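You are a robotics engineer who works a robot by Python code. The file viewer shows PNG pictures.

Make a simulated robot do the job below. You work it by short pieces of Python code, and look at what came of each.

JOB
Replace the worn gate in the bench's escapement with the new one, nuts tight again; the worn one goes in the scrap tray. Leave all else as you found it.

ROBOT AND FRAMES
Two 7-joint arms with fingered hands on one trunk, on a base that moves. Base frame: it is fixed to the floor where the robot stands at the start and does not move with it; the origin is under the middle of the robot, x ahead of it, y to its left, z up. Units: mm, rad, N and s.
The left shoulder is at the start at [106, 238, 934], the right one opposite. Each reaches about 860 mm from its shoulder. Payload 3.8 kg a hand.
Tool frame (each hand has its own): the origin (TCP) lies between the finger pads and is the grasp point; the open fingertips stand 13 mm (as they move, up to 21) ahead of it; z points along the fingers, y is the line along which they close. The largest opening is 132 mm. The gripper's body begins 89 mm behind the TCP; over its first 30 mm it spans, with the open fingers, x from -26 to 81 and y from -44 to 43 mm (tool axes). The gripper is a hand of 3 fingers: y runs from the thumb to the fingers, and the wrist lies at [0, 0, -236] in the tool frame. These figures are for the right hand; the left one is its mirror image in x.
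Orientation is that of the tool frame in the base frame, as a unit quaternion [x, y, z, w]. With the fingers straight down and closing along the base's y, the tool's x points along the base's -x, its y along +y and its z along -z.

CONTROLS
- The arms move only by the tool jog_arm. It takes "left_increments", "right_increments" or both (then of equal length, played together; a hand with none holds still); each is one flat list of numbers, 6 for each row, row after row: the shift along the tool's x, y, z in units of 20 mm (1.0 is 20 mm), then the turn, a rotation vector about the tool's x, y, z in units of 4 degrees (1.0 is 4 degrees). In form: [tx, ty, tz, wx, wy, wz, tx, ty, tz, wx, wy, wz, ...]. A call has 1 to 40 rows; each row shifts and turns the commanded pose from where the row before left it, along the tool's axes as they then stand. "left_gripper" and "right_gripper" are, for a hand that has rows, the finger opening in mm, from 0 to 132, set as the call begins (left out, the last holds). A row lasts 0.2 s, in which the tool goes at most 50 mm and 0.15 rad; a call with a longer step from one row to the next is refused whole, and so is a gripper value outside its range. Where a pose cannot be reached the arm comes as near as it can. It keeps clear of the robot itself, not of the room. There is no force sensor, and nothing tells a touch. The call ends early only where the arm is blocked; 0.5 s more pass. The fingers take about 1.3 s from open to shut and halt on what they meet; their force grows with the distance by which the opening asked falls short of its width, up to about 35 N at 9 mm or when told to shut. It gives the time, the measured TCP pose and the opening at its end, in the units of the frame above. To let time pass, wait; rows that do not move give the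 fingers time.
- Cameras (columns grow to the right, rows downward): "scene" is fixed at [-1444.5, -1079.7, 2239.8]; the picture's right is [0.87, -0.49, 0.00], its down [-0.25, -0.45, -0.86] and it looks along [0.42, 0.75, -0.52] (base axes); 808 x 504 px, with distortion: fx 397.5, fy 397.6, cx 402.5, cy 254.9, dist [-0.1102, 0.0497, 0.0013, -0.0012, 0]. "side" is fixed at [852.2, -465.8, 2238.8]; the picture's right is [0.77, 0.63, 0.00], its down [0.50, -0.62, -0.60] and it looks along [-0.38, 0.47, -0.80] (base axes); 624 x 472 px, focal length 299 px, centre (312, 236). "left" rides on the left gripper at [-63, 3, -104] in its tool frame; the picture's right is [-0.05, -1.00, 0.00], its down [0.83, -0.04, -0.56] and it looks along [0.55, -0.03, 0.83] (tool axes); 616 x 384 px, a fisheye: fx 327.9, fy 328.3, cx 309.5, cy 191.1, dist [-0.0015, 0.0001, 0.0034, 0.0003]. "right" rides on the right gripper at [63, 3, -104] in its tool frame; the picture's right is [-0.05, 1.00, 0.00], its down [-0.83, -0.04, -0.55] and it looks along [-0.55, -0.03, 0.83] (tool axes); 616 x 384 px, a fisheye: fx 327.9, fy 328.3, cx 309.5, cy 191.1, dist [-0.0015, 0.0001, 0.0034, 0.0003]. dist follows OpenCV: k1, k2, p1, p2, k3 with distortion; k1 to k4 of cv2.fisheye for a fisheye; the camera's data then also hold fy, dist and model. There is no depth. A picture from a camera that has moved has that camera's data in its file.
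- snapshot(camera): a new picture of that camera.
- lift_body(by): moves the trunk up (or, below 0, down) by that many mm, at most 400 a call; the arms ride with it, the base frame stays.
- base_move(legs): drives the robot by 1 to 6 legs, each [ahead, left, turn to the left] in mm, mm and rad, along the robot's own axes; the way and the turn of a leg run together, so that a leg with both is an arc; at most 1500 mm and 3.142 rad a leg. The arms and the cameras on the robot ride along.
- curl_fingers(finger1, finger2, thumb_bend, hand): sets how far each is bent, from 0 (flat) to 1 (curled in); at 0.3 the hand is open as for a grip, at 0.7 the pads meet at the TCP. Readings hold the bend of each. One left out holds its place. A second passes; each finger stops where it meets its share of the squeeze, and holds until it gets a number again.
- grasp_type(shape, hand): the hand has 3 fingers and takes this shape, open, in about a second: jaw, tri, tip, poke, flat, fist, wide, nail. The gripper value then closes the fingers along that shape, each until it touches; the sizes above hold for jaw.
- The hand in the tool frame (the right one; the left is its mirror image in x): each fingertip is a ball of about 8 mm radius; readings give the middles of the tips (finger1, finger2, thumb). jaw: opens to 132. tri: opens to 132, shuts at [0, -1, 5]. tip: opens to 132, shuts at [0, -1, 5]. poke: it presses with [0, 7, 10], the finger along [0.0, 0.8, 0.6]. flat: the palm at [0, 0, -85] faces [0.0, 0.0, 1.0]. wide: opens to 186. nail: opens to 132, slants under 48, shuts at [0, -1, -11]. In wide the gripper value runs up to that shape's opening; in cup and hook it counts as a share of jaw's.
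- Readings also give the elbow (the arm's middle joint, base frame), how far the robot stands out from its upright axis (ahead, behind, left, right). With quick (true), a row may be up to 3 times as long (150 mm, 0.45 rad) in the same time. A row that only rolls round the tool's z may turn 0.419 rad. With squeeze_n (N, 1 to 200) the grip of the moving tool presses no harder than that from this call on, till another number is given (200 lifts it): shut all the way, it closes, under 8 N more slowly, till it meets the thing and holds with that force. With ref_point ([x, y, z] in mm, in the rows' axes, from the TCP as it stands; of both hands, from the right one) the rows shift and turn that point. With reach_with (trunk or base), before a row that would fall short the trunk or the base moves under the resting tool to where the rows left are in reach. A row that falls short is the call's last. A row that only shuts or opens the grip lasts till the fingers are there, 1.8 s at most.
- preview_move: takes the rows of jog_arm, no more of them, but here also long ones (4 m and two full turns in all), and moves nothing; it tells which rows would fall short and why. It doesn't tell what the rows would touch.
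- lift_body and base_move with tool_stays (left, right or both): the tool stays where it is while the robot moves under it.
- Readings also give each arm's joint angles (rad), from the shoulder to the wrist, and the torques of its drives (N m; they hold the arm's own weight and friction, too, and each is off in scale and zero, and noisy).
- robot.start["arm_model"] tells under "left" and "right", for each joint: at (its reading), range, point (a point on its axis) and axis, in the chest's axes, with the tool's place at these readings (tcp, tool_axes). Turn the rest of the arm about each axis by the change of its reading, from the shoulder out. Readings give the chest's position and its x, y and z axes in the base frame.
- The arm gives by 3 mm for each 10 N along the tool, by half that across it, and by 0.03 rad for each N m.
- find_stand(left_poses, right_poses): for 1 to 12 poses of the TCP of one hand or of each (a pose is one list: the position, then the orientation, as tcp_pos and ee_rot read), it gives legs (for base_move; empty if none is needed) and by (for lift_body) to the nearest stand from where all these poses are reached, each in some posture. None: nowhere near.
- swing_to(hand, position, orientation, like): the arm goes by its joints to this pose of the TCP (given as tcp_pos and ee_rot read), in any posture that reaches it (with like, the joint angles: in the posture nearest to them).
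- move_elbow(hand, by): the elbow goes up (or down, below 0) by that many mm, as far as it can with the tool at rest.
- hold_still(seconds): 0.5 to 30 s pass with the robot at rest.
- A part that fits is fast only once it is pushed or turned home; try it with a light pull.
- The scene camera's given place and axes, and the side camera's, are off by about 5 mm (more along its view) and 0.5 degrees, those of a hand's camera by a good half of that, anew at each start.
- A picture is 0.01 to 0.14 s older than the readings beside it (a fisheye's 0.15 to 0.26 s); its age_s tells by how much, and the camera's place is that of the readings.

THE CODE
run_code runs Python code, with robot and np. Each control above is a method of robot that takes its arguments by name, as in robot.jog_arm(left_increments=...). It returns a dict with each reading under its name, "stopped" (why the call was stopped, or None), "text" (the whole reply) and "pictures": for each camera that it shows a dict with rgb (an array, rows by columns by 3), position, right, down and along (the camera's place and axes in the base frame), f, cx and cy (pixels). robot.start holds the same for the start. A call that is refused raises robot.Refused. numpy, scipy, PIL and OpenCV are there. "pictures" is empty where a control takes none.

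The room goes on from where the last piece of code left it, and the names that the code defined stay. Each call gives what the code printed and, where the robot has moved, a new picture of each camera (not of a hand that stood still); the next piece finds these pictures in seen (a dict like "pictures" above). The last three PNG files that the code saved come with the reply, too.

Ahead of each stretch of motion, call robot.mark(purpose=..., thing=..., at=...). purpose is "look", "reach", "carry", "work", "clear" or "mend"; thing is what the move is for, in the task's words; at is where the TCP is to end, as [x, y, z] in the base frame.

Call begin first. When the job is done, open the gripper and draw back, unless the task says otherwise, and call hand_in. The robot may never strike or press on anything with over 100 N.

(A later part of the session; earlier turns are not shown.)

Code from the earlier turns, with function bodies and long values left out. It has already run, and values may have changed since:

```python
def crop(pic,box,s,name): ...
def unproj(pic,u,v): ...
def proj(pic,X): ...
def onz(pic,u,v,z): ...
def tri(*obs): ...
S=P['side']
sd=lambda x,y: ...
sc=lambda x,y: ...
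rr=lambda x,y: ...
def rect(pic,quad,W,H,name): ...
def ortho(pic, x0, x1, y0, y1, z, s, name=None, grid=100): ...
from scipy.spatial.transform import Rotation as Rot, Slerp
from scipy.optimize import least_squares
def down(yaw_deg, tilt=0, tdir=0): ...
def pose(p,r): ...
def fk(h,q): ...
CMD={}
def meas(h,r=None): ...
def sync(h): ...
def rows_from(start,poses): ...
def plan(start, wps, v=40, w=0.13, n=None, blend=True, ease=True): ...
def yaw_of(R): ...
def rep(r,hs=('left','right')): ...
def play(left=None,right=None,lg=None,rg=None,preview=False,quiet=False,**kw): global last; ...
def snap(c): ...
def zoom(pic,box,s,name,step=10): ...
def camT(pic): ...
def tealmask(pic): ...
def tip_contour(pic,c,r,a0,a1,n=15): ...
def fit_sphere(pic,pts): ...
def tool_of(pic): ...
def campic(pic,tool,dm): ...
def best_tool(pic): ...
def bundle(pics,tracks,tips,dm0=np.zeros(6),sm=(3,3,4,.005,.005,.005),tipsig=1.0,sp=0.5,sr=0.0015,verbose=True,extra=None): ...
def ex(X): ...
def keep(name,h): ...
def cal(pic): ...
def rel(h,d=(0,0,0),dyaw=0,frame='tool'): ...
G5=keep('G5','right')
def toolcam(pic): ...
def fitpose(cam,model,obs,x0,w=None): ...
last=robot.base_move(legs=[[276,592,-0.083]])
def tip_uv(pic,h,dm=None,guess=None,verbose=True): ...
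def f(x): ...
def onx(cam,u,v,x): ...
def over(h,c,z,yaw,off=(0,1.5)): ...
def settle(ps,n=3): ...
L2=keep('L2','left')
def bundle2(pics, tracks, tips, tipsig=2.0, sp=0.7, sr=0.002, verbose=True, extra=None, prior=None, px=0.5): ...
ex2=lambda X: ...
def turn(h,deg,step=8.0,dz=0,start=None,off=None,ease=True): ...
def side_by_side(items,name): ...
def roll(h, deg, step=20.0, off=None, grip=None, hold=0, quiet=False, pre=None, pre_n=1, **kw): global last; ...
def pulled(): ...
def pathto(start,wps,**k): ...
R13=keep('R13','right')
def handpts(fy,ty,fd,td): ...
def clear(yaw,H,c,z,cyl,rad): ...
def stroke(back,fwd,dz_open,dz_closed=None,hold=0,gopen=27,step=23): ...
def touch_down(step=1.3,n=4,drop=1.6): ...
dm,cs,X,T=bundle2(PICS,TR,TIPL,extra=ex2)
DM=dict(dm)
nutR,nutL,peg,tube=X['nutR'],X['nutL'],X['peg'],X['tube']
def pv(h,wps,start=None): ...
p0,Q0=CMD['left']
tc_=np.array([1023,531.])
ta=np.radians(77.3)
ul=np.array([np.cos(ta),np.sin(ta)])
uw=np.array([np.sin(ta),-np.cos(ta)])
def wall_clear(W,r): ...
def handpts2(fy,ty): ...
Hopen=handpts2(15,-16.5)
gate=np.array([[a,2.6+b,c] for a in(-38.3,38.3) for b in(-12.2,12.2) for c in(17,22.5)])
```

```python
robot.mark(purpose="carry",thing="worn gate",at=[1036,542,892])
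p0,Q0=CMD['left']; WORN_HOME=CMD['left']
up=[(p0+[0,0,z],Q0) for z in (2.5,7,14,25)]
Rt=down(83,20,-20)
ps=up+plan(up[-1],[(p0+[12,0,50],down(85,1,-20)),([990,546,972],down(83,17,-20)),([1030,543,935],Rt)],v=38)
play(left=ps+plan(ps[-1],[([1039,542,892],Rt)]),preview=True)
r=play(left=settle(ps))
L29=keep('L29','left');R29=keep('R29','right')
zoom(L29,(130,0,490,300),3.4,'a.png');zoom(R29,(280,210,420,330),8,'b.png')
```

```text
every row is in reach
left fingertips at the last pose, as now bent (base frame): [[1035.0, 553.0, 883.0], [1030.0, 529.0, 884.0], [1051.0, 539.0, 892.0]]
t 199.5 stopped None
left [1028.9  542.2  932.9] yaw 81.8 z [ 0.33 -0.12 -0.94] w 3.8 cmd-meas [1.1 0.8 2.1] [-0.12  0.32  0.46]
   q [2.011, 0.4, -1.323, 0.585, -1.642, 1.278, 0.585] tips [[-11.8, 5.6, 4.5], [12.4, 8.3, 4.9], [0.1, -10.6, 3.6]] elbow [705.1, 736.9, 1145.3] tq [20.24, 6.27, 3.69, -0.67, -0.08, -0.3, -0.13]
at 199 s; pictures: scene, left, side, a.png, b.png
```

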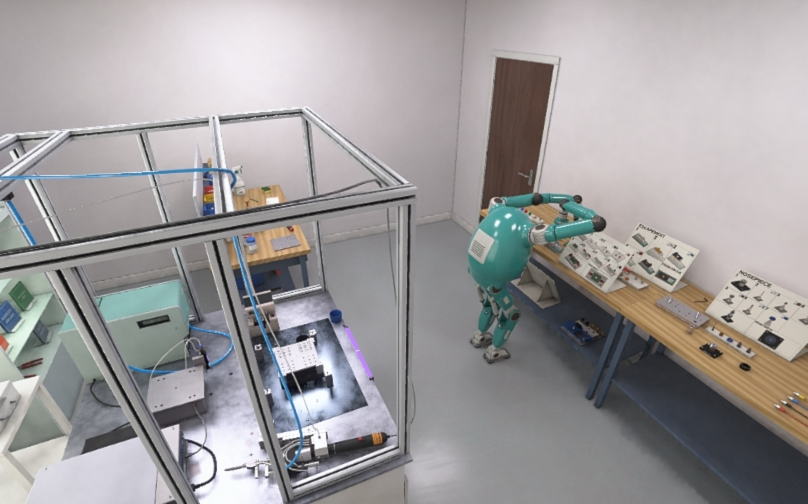

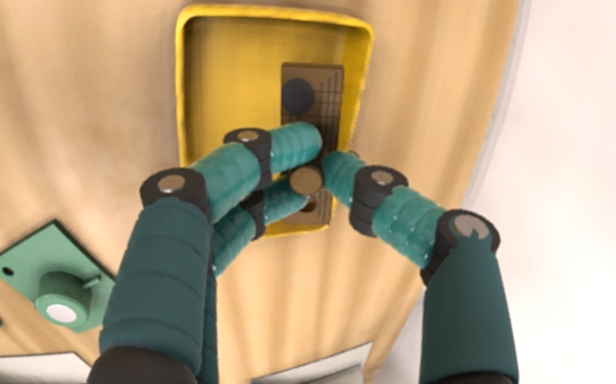

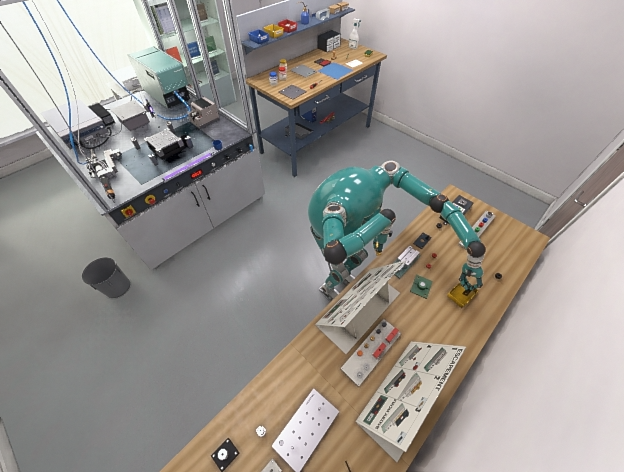

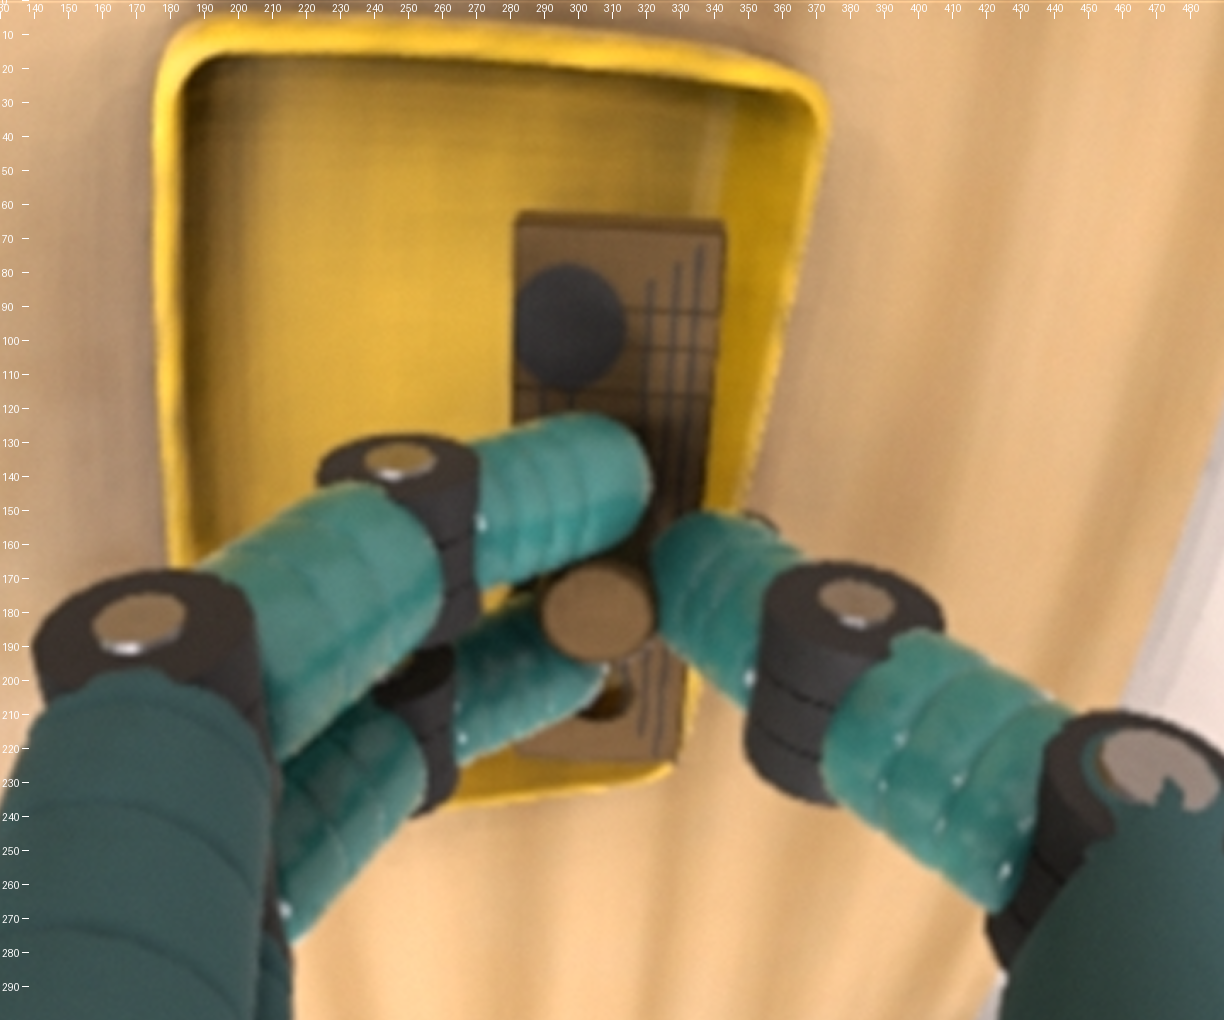

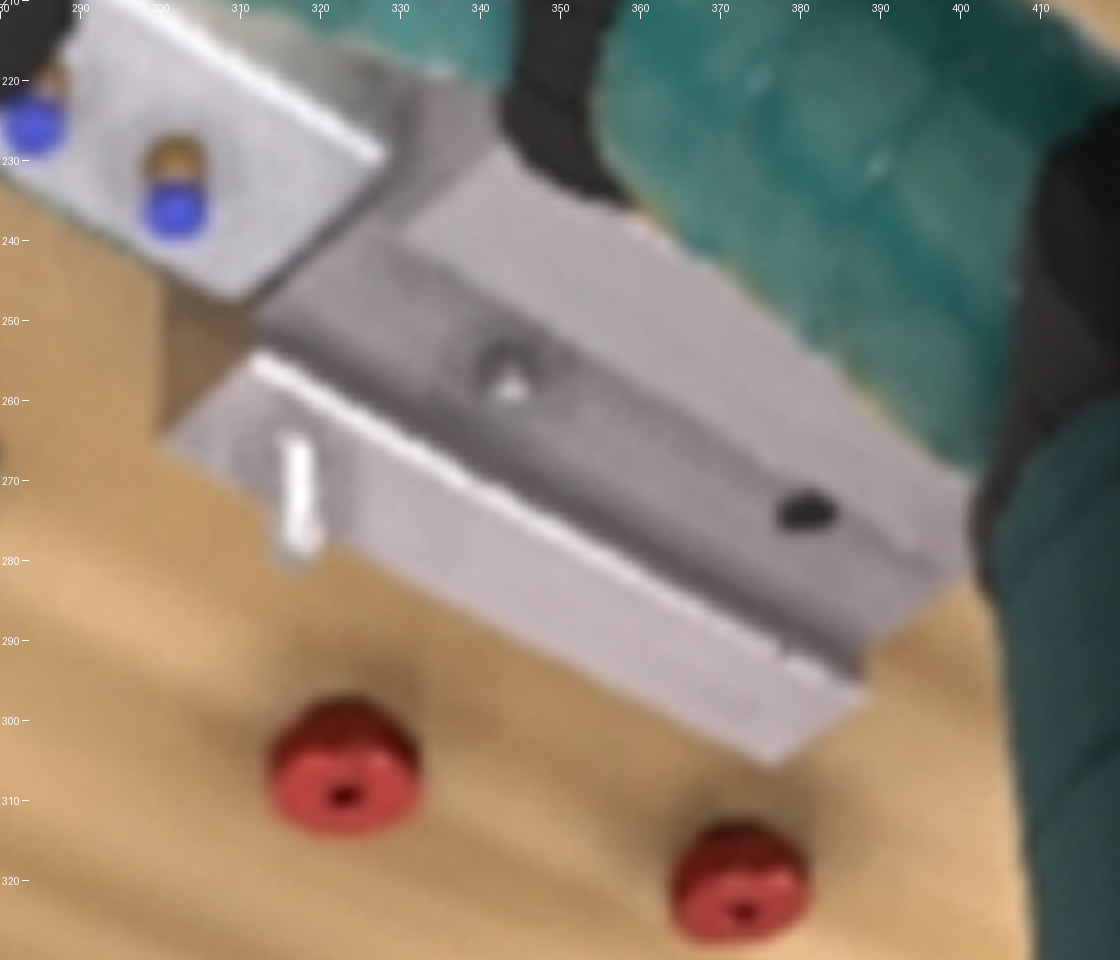

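```python
c29=cal(L29)
for z in (888,892):
    print(z,[onz(c29,u,v,z)[:2].round(1).tolist() for u,v in ((183,40),(184,150),(220,15),(330,21),(365,60),(350,135),(275,230),(315,226))])
ortho(c29,950,1100,440,620,890,6,'a.png',grid=20);
```

```text
888 [[992.2, 591.4], [980.5, 540.6], [1008.8, 598.4], [1056.1, 588.7], [1073.9, 567.4], [1066.0, 526.0], [1016.9, 471.4], [1042.7, 464.6]]
892 [[992.4, 592.1], [981.0, 542.9], [1008.5, 599.0], [1054.4, 589.5], [1071.8, 568.9], [1064.0, 528.6], [1016.4, 475.6], [1041.5, 469.0]]
at 199 s; pictures: a.png
```

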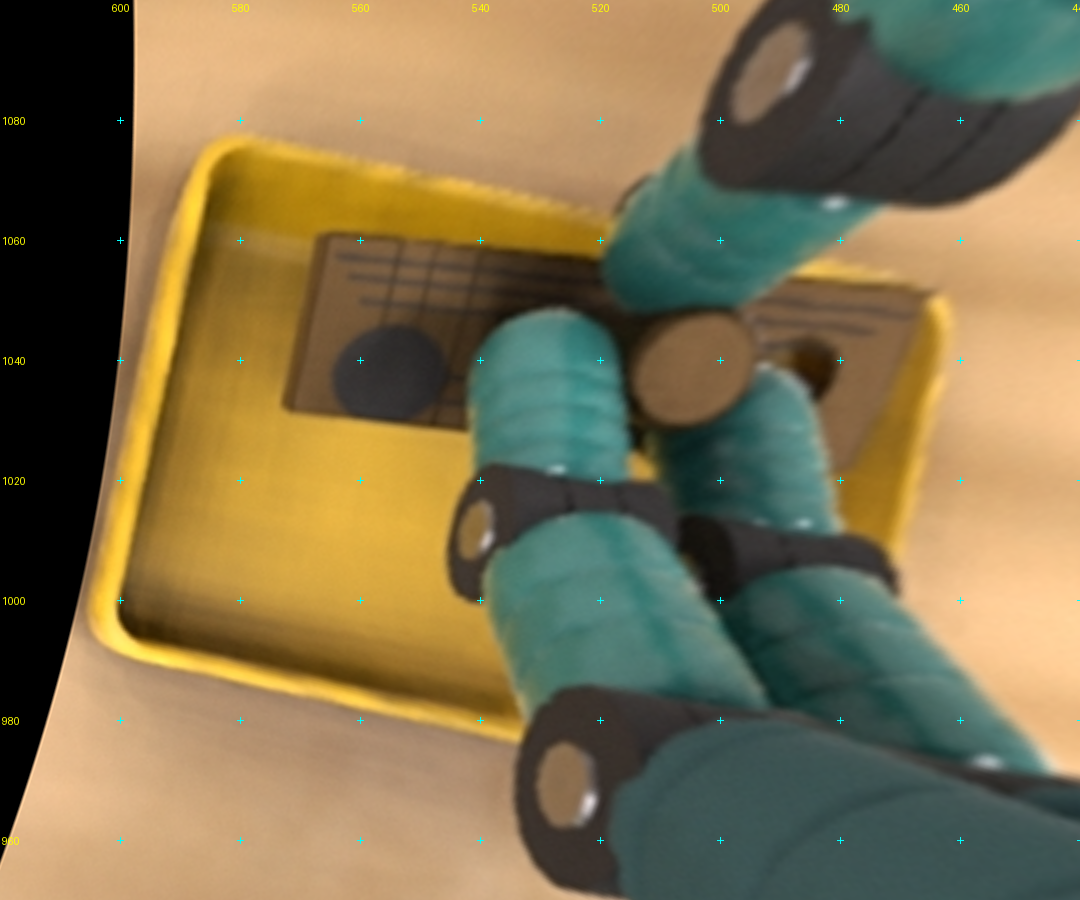

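```python
tg=(np.array([1036.5,540.5,891.]),Rt)
W=tg[0]+Rt.apply(gate);print(W[:,2].min(),wall_clear(W,0),wall_clear(tg[0]+Rt.apply(Hopen[:,:3]),Hopen[:,3]))
ps=plan(CMD['left'],[([1035,541,905],Rt),tg],v=14)
r=play(left=ps)
robot.mark(purpose="clear",thing="worn gate",at=[1020,546,945])
r=play(left=settle([CMD['left']],1),lg=15,squeeze_n=200)
L30=keep('L30','left');zoom(L30,(130,0,490,300),3.4,'a.png')
```

```text
861.9780366042313 8.433539540097804 1.8582260697357054
t 200.8 stopped None
left [1036.4  538.3  893.1] yaw 81.7 z [ 0.33 -0.12 -0.94] w 3.8 cmd-meas [ 0.1  2.2 -2.1] [-0.03  0.4   0.47]
   q [1.955, 0.305, -1.332, 0.426, -1.641, 1.203, 0.504] tips [[-11.5, 5.7, 3.9], [12.4, 8.3, 4.9], [0.1, -10.6, 3.6]] elbow [698.3, 716.6, 1122.1] tq [18.17, 5.4, 2.14, -0.4, 0.14, 0.28, -0.13]
t 202.1 stopped None
left [1037.   538.8  890.3] yaw 81.7 z [ 0.32 -0.12 -0.94] w 14.5 cmd-meas [-0.5  1.7  0.7] [-0.04  0.24  0.47]
   q [1.953, 0.304, -1.332, 0.426, -1.641, 1.203, 0.504] tips [[-11.5, 14.4, 5.1], [12.6, 15.1, 4.5], [0.0, -15.5, 4.0]] elbow [697.9, 713.9, 1123.5] tq [19.92, 6.06, 2.6, -0.66, 0.01, -0.1, -0.16]
at 202 s; pictures: scene, left, side, a.png
```

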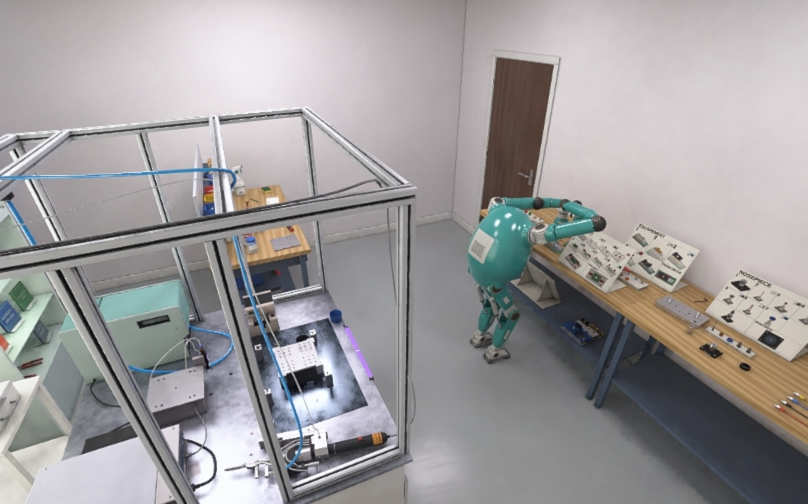

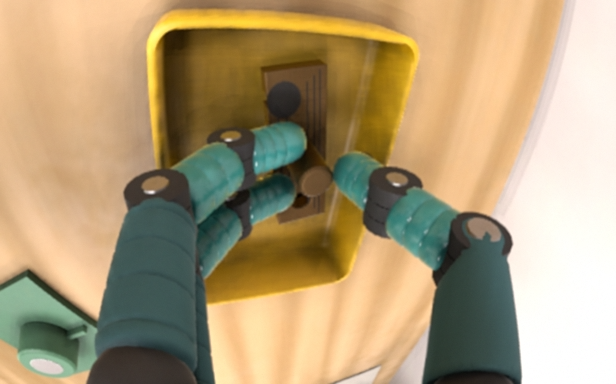

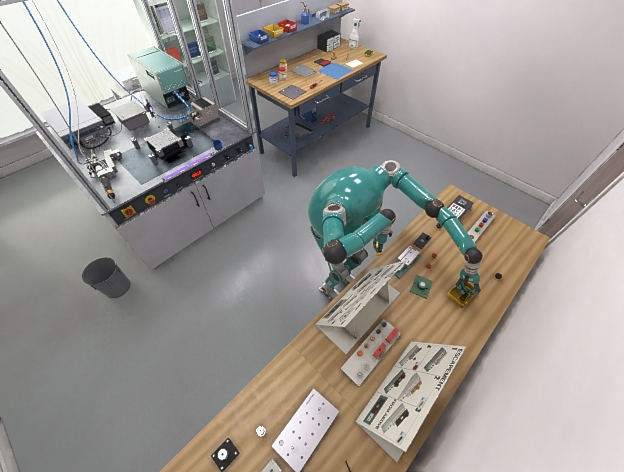

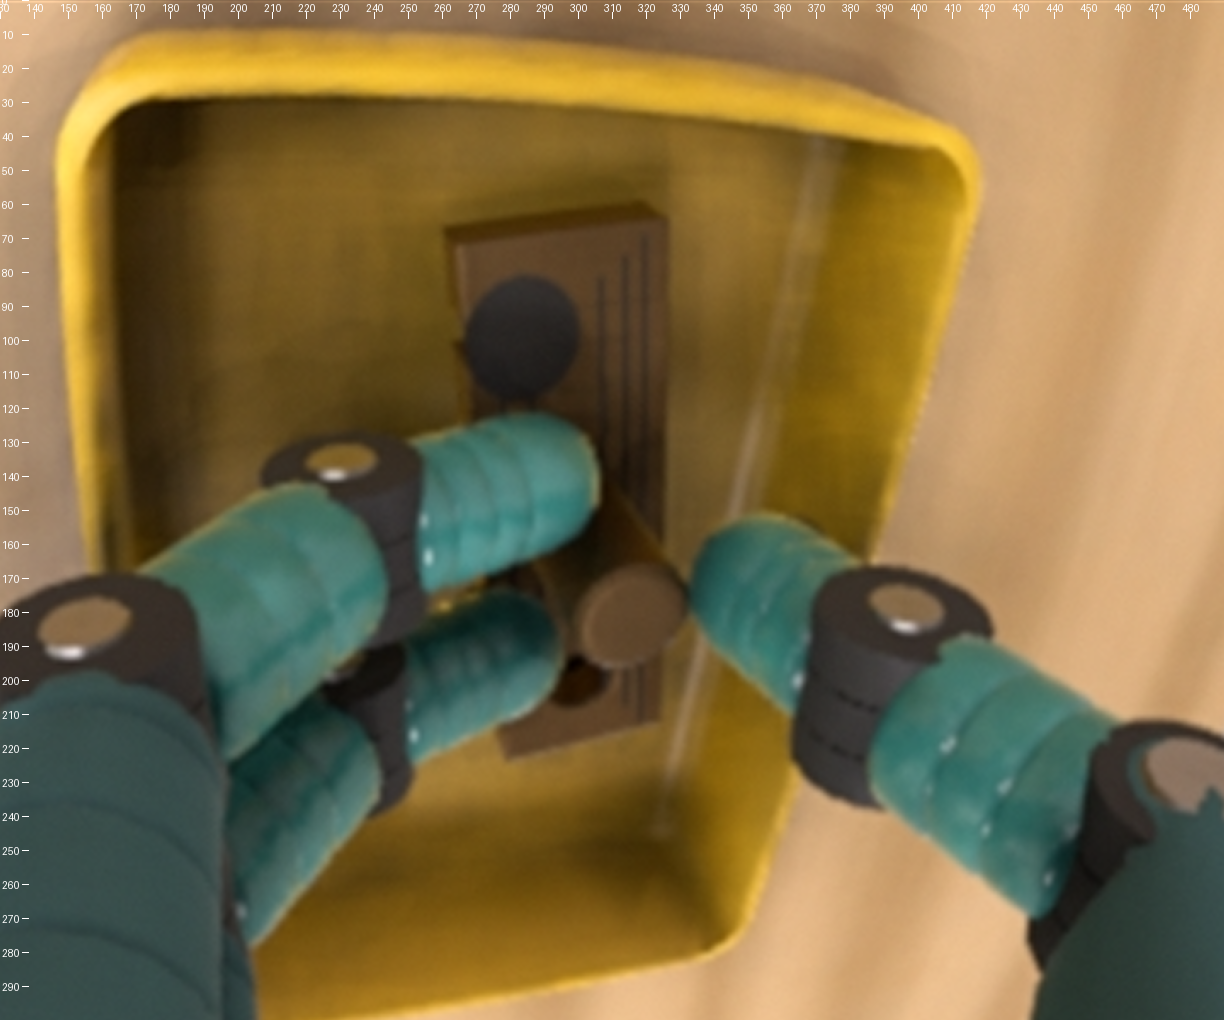

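```python
zoom(R29,(215,90,430,200),6,'a.png')
p0,Q0=CMD['left']
up=[(p0+[0.5,0,5],Q0),(p0+[0,0,17],Q0)]
psL=up+plan(up[-1],[(p0+[-8,3,55],Q0),([900,625,985],down(80,6,-20)),([748,700,975],down(78))],v=36)
OFG=np.array([-1,5.8,0])
psR=plan(CMD['right'],[([612,450,1015],down(-50)),over('right',[690,528],985,-165,OFG),over('right',peg,958,-192.8,OFG)],v=30,w=0.14)
print(len(psL),len(psR))
play(left=psL,right=psR,preview=True)
```

```text
14 31
every row is in reach
left fingertips at the last pose, as now bent (base frame): [[738.0, 715.0, 969.0], [732.0, 692.0, 969.0], [764.0, 697.0, 970.0]]
right fingertips at the last pose, as now bent (base frame): [[719.0, 534.0, 953.0], [698.0, 550.0, 958.0], [711.0, 552.0, 956.0]]
at 202 s; pictures: scene, side, a.png
```

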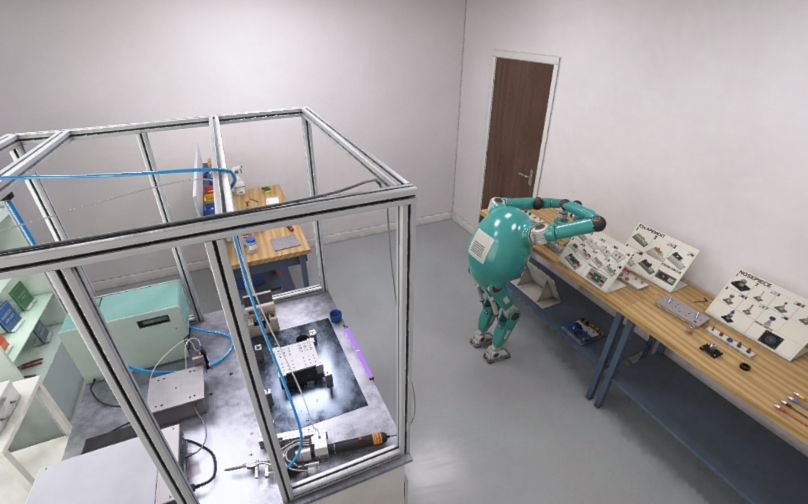

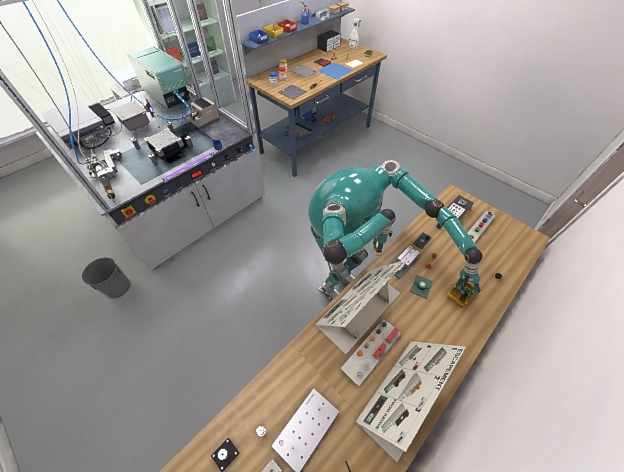

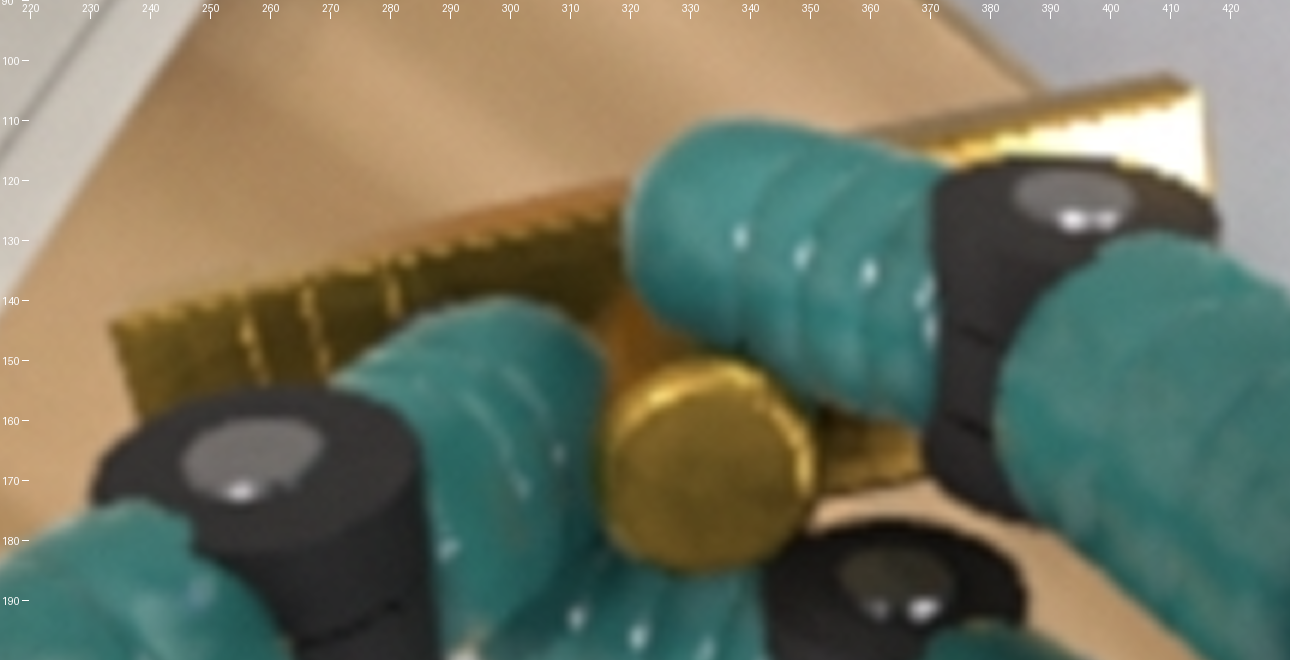

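```python
tcR=toolcam(G5)
# calibrate the gate's model on the pictures in which it lay flat
def fl(x):
    r=[];L,Wd,H,Th=x[:4]
    for k,(obs) in enumerate(({'A':(222,124),'D':(409.7,117.3),'peg':(316.7,170.8),'Ab':(226,117.3),'Db':(404,110.8)},{'A':(222,120.2),'D':(405.5,111.2),'peg':(315,164),'Ab':(226,113),'Db':(400.5,106)},{'A':(251.7,102.8),'B':(256.3,144.8),'D':(398.6,96.8),'peg':(327,136.5),'Ab':(253,99),'Db':(395.5,93)})):
        m=gm(L,Wd,H,Th); t=x[4+4*k:7+4*k]; R=Rot.from_rotvec([0,0,x[7+4*k]])
        r+=[proj(tcR,t+R.apply(m[n]))[0]-uv for n,uv in obs.items()]
    r.append([(x[0]-76)/0.3]); return np.concatenate(r)
def gm(L,W,H,T): return {'A':[W/2,-L/2,0],'B':[-W/2,-L/2,0],'C':[-W/2,L/2,0],'D':[W/2,L/2,0],'peg':[0,0,-H],'Ab':[W/2,-L/2,T],'Db':[W/2,L/2,T],'Bb':[-W/2,-L/2,T],'Cb':[-W/2,L/2,T],'hole':[0,26.1,0]}
s=least_squares(fl,np.array([76,24,19,5,0,2,16,0,0,0,19,0,0,5,55,0.]));print(s.x,s.fun.round(1))
GM=gm(*s.x[:4])
obsG={'A':(233,143.8),'D':(415.2,105),'peg':(333,167.3),'Db':(409.7,101.8),'Ab':(235.5,138.8)}
xg,f_=fitpose(tcR,GM,obsG,np.array([0,5,16,0,0,-0.15]));print(xg[:3],np.degrees(xg[3:]),f_.round(1))
```

```text
[76.   24.05 20.3   7.53  2.43  0.8  14.81  0.01  3.22  0.13 18.43  0.   -1.68  6.06 53.09 -0.  ] [-0.2 -0.  -0.6 -0.   0.3  0.   0.  -0.   0.5  0.1 -0.1 -0.4 -0.3  0.4 -0.1  0.   0.1  0.4  0.3 -0.4 -0.8  0.3  0.3 -0.  -0.   0.3  0.5 -0.1  0.2 -0.4 -0.3
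 -0.1 -0. ]
[ 1.16  6.08 12.37] [  2.02 -10.03  -9.54] [-0.6 -0.2 -0.1 -0.2  0.1  0.2 -0.   0.2  0.6  0.1  0.1 -0.5]
at 202 s; pictures: none, as the robot has not moved
```

```python
def hand_for(xg,pos,yaw):
    Rh=down(yaw)*Rot.from_rotvec(xg[3:]).inv(); return (np.array(pos,float)-Rh.apply(xg[:3]),Rh)
GATE_HOME=np.array([708.5,540.3,908.0])
hv=hand_for(xg,GATE_HOME+[0,0,24],-185); print(hv[0],yaw_of(hv[1]),hv[1].apply([0,0,1]))
for t in last['right_fingertips']: print(Rot.from_rotvec(xg[3:]).inv().apply(np.array(t)-xg[:3]))
mid=(np.array([695,532,985.]),Rot.from_euler('z',22,degrees=True)*hv[1])
psR=plan(CMD['right'],[([612,450,1015],down(-50)),mid,(hv[0]+[0,0,14],hv[1]),hv],v=22,w=0.14)
psL=up+plan(up[-1],[(p0+[-8,3,55],Q0),([900,625,985],down(80,6,-20)),([748,705,975],down(78))],v=36)
print(len(psR))
a=dict(left_increments=rows_from(CMD['left'],psL+[psL[-1]]*(len(psR)-len(psL))),right_increments=rows_from(CMD['right'],psR))
txt=robot.preview_move(**a)['text'];print(txt)
if txt.startswith('every row'):
    robot.mark(purpose="carry",thing="new gate",at=[float(v) for v in hv[0]])
    r=play(left=psL,right=settle(psR))
    L31=keep('L31','left');R31=keep('R31','right')
    zoom(R31,(160,40,480,240),4,'a.png');zoom(L31,(220,220,400,384),6,'b.png')
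```

```text
[706.89 547.26 943.84] 165.54306717750785 [ 0.17 -0.06 -0.98]
[ 8.01  4.46 -8.18]
[-13.52  -9.47  -9.04]
[  0.06 -12.14  -9.33]
32
every row is in reach
left fingertips at the last pose, as now bent (base frame): [[738.0, 720.0, 969.0], [732.0, 697.0, 969.0], [764.0, 702.0, 970.0]]
right fingertips at the last pose, as now bent (base frame): [[716.0, 535.0, 941.0], [695.0, 552.0, 942.0], [708.0, 553.0, 942.0]]
t 209.4 stopped None
left [747.9 704.7 973.3] yaw 77.7 z [ 0.  0. -1.] w 14.3 cmd-meas [0.1 0.3 1.7] [-0.23  0.11  0.34]
   q [1.953, 1.216, -1.26, 2.011, -1.332, 1.599, 1.112] tips [[-12.5, 14.5, 5.0], [12.6, 15.1, 4.5], [0.0, -15.5, 4.0]] elbow [647.2, 986.4, 1198.3] tq [12.58, 4.01, 5.9, -1.91, 0.08, 0.2, -0.16]
right [705.2 548.3 945. ] yaw 165.8 z [ 0.17 -0.06 -0.98] w 0.0 cmd-meas [ 1.69 -1.04 -1.16] [-0.25 -0.03 -0.28]
   q [2.941, 0.429, -2.351, 1.958, 2.421, -0.656, 3.011] tips [[12.4, 6.8, 4.2], [-11.9, -0.8, 0.7], [-0.1, -4.4, 2.2]] elbow [537.3, 400.0, 1390.6] tq [11.74, 5.62, 1.08, -3.61, -0.32, 0.09, 0.13]
at 209 s; pictures: scene, right, left, side, a.png, b.png
```

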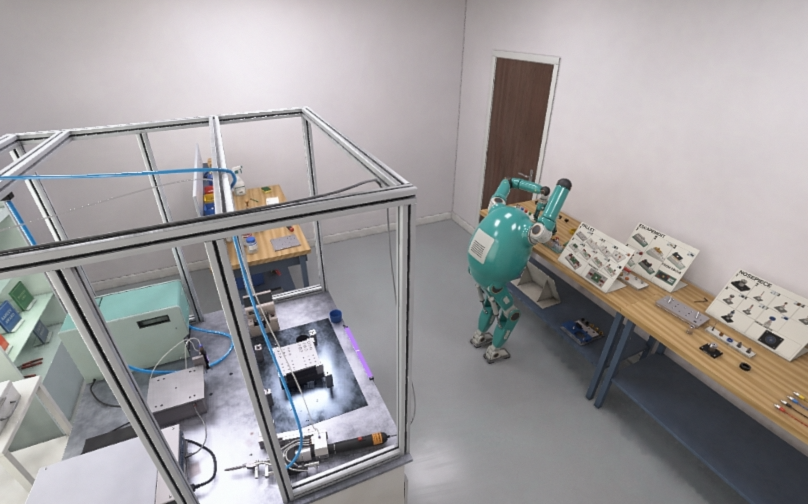

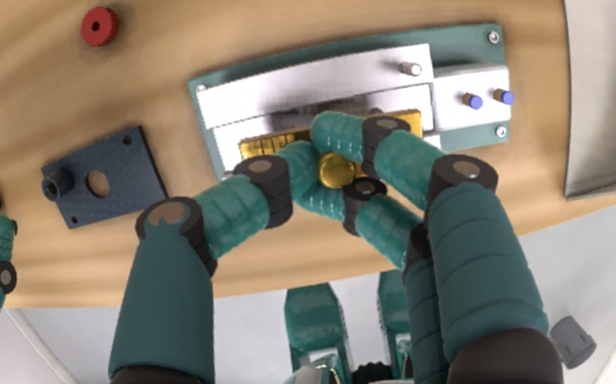

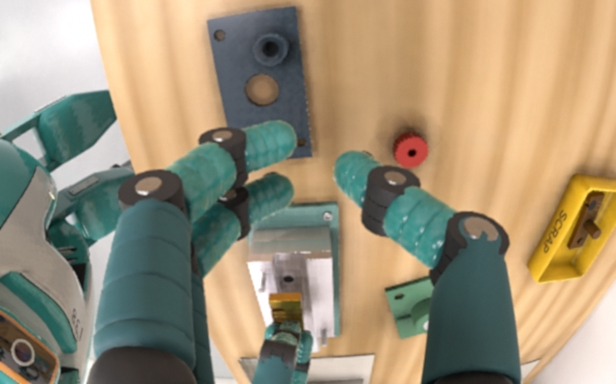

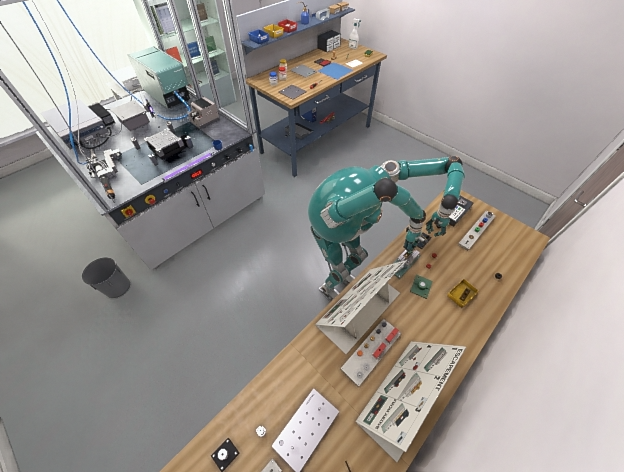

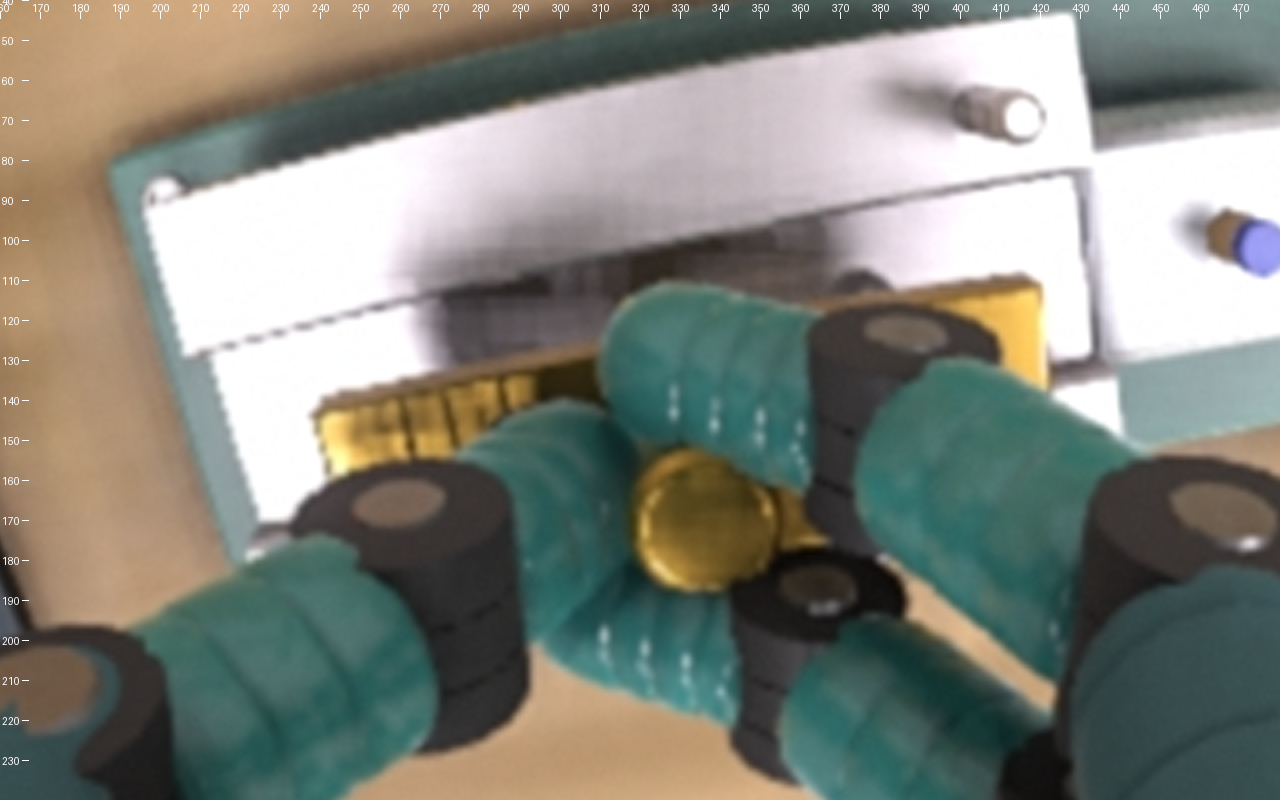

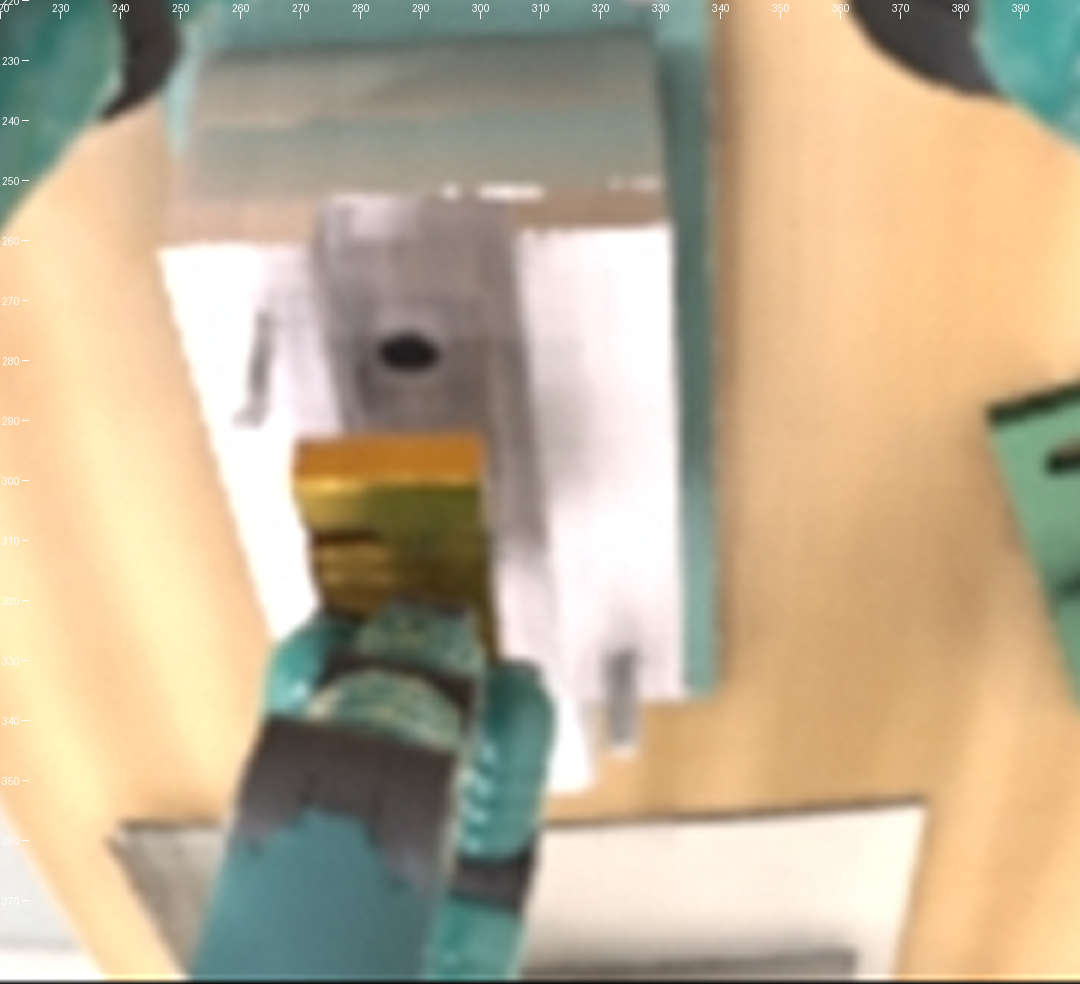

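```python
side_by_side([(R31,(180,70,270,180),7),(R31,(390,30,520,150),6)],'a.png')
zoom(L31,(235,245,345,360),10,'b.png')
zoom(R31,(300,135,380,195),12,'c.png')
```

```text
at 209 s; pictures: a.png, b.png, c.png
```

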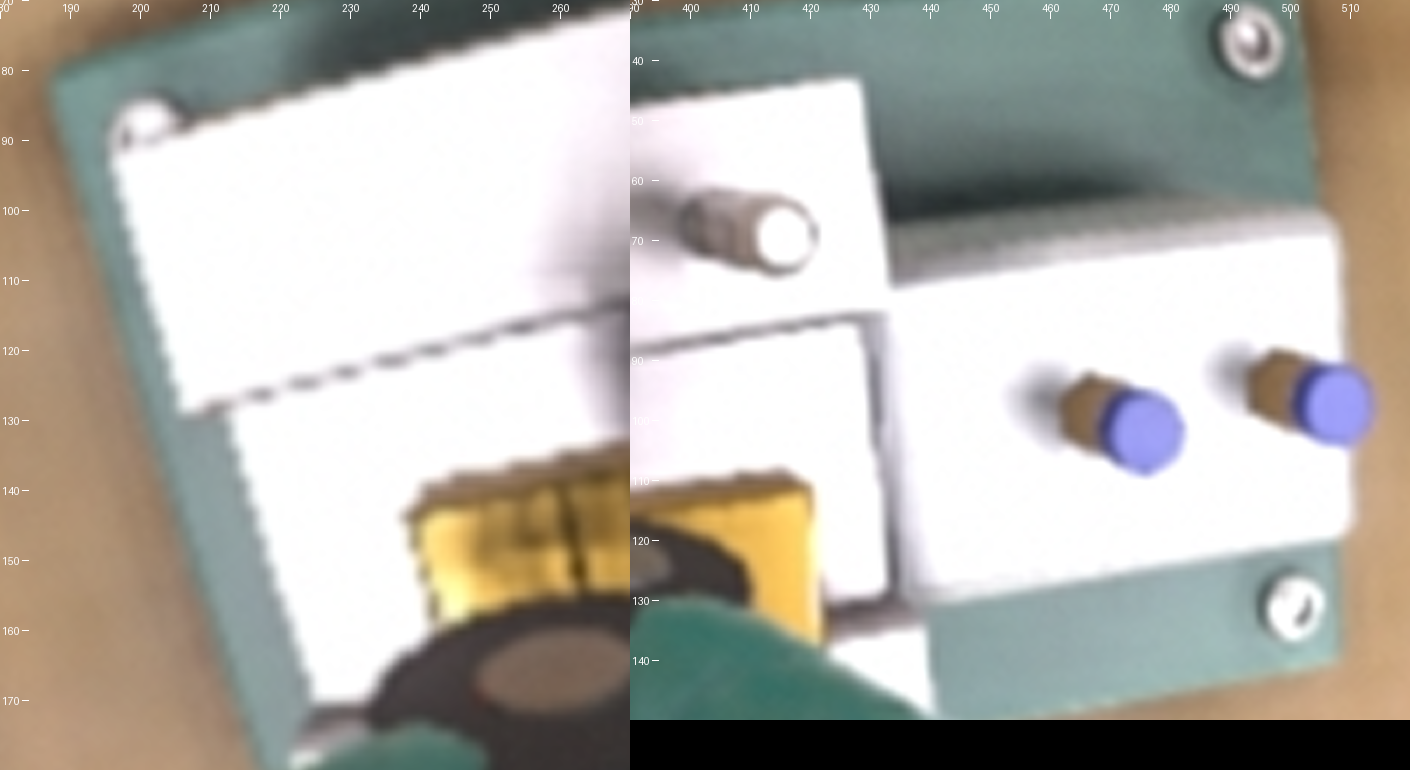

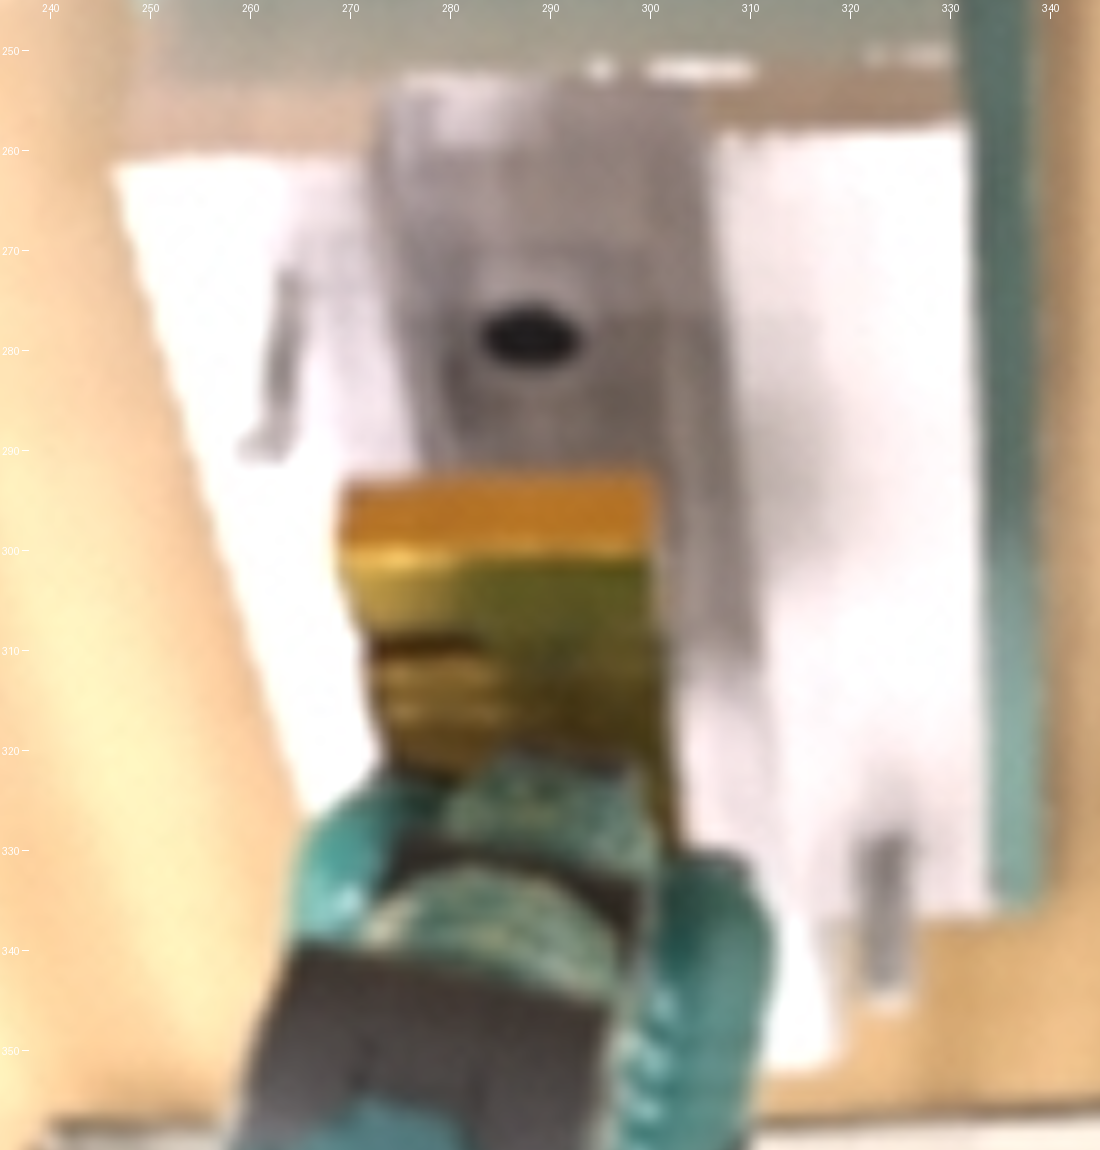

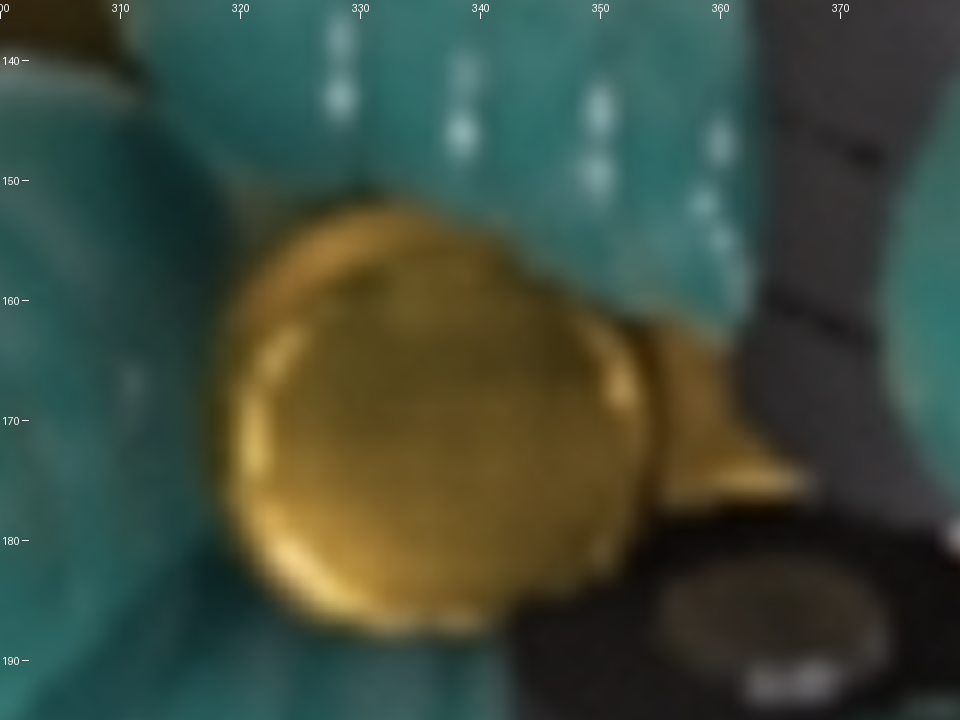

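```python
K3={'w1':np.array([735.2,481.9,908.4]),'w2':np.array([745.1,593.3,908.6]),'w3':np.array([682.3,598.5,908.6]),'studR':X['studR'],'b1':X['b1'],'b2':X['b2']}
def register(pic,obs,sp=1.0,sr=0.003,px=0.4,verbose=True):
    t0=best_tool(pic); h=pic['h']
    mk=lambda x:(t0[0]+x[:3],Rot.from_rotvec(x[3:])*t0[1])
    f=lambda x:np.concatenate([(proj(campic(pic,mk(x),DM[h]),K3[k])[0]-uv)/px for k,uv in obs.items()]+[x[:3]/sp,x[3:]/sr])
    s=least_squares(f,np.zeros(6),x_scale=[1,1,1,.003,.003,.003])
    if verbose: print('reg',s.x[:3],np.degrees(s.x[3:]),(s.fun[:-6]*px).round(1))
    return campic(pic,mk(s.x),DM[h]),mk(s.x)
cR,tR=register(R31,{'w1':(428.5,42.8),'w2':(195.7,91),'studR':(415.7,69.4),'b1':(508,97.7),'b2':(475.8,102)})
cL,tL=register(L31,{'w2':(331.7,257.3),'w1':(334,336.3),'w3':(246.3,261.3),'studR':(323.5,344.7)})
def line_res(cam,P,Q,uv):
    o,d=unproj(cam,*uv); n=np.cross(P-o,Q-o); return d@n/np.linalg.norm(n)*328
def fit_gate(views,x0,free=True):
    def f(x):
        m=gm(76,24,x[6],x[7]); R=Rot.from_rotvec(x[3:6])*down(-185); W={k:x[:3]+R.apply(v) for k,v in m.items()}; r=[]
        for cam,obs,lines in views:
            r+=[proj(cam,W[k])[0]-uv for k,uv in obs.items()]; r+=[[line_res(cam,W[a],W[b],uv)] for a,b,uv in lines]
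        r.append([(x[6]-19.5)/2,(x[7]-6.5)/2]); return np.concatenate(r)
    s=least_squares(f,x0,x_scale=[1,1,1,.02,.02,.02,1,1]); cov=np.linalg.inv(s.jac.T@s.jac)*0.16
    print('gate',s.x[:3],'rot',np.degrees(s.x[3:6]),'H,T',s.x[6:],'sd',np.sqrt(np.diag(cov))[:3],np.degrees(np.sqrt(np.diag(cov))[3:6]));print(s.fun.round(1)); return s.x
xw=fit_gate([(cR,{'A':(238,143.5),'Ab':(240.5,139),'D':(420.3,111.5),'Db':(416,108.2),'peg':(336.3,170.3)},[('B','C',(360,177.3))]),
 (cL,{'A':(300.7,299.5),'Ab':(300.5,292),'B':(268.7,300.8),'Bb':(269.3,293.2)},[('A','D',(303.2,329.5)),('B','C',(273.5,321))])],np.array([708.5,540,932,0,0,0,19.5,6.5]))
print('floor',tri((cL,287.9,278.8),(cal(R29),380.8,273.8)))
```

```text
reg [-2.98  0.3  -0.41] [0.08 0.07 0.21] [ 0.2 -0.   0.1  0.5 -0.  -0.3 -0.4  0.1  0.2 -0. ]
reg [ 0.31 -1.85 -0.73] [0.07 0.   0.13] [-0.6  0.1 -0.1 -0.2  0.6  0.2  0.2 -0.1]
gate [702.88 539.85 932.22] rot [-0.93  0.55 -1.76] H,T [19.84  6.91] sd [0.09 0.07 0.24] [0.26 0.54 0.13]
[-1.1 -1.2 -0.  -0.9  0.5 -0.3 -0.1  0.2  0.3 -0.1  0.4 -0.7  0.2 -0.4  0.5 -1.3 -0.6 -1.2 -0.1 -0.1 -1.5  0.2  0.2]
floor (array([706.1, 565.1, 899.4]), [0.4, 0.4])
at 209 s; pictures: none, as the robot has not moved
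```

```python
def correct(h,cur_pos,cur_rv,new_pos,tool_true):
    # rigid motion that takes the held thing to new_pos with its rotation error removed, applied to the commanded pose
    dR=Rot.from_rotvec(cur_rv).inv(); pt,Rt_=tool_true
    pn=np.array(new_pos,float)+dR.apply(pt-cur_pos)
    return (CMD[h][0]+(pn-pt),dR*CMD[h][1])
tg=correct('right',xw[:3],xw[3:6],[708.3,540.3,919.5],tR)
print(tg[0]-CMD['right'][0])
mid=(np.array([tg[0][0],tg[0][1],CMD['right'][0][2]-5]),tg[1])
r=play(right=settle([mid,(tg[0]+[0,0,3],tg[1]),tg]))
L32=keep('L32','left');R32=keep('R32','right')
zoom(R32,(160,40,520,200),3.7,'a.png');zoom(L32,(235,245,345,360),10,'b.png')
```

```text
[  5.06   0.25 -12.59]
t 210.7 stopped None
right [709.4 547.7 933.2] yaw 167.1 z [ 0.17 -0.04 -0.98] w 0.0 cmd-meas [ 2.55 -0.18 -1.95] [-0.19 -0.27  0.  ]
   q [2.915, 0.417, -2.367, 1.963, 2.388, -0.604, 3.007] tips [[12.4, 6.8, 4.2], [-11.9, -0.8, 0.7], [-0.1, -4.4, 2.2]] elbow [541.9, 401.4, 1383.1] tq [12.13, 5.63, 1.61, -3.66, -0.27, 0.02, 0.02]
at 211 s; pictures: scene, right, side, a.png, b.png
```

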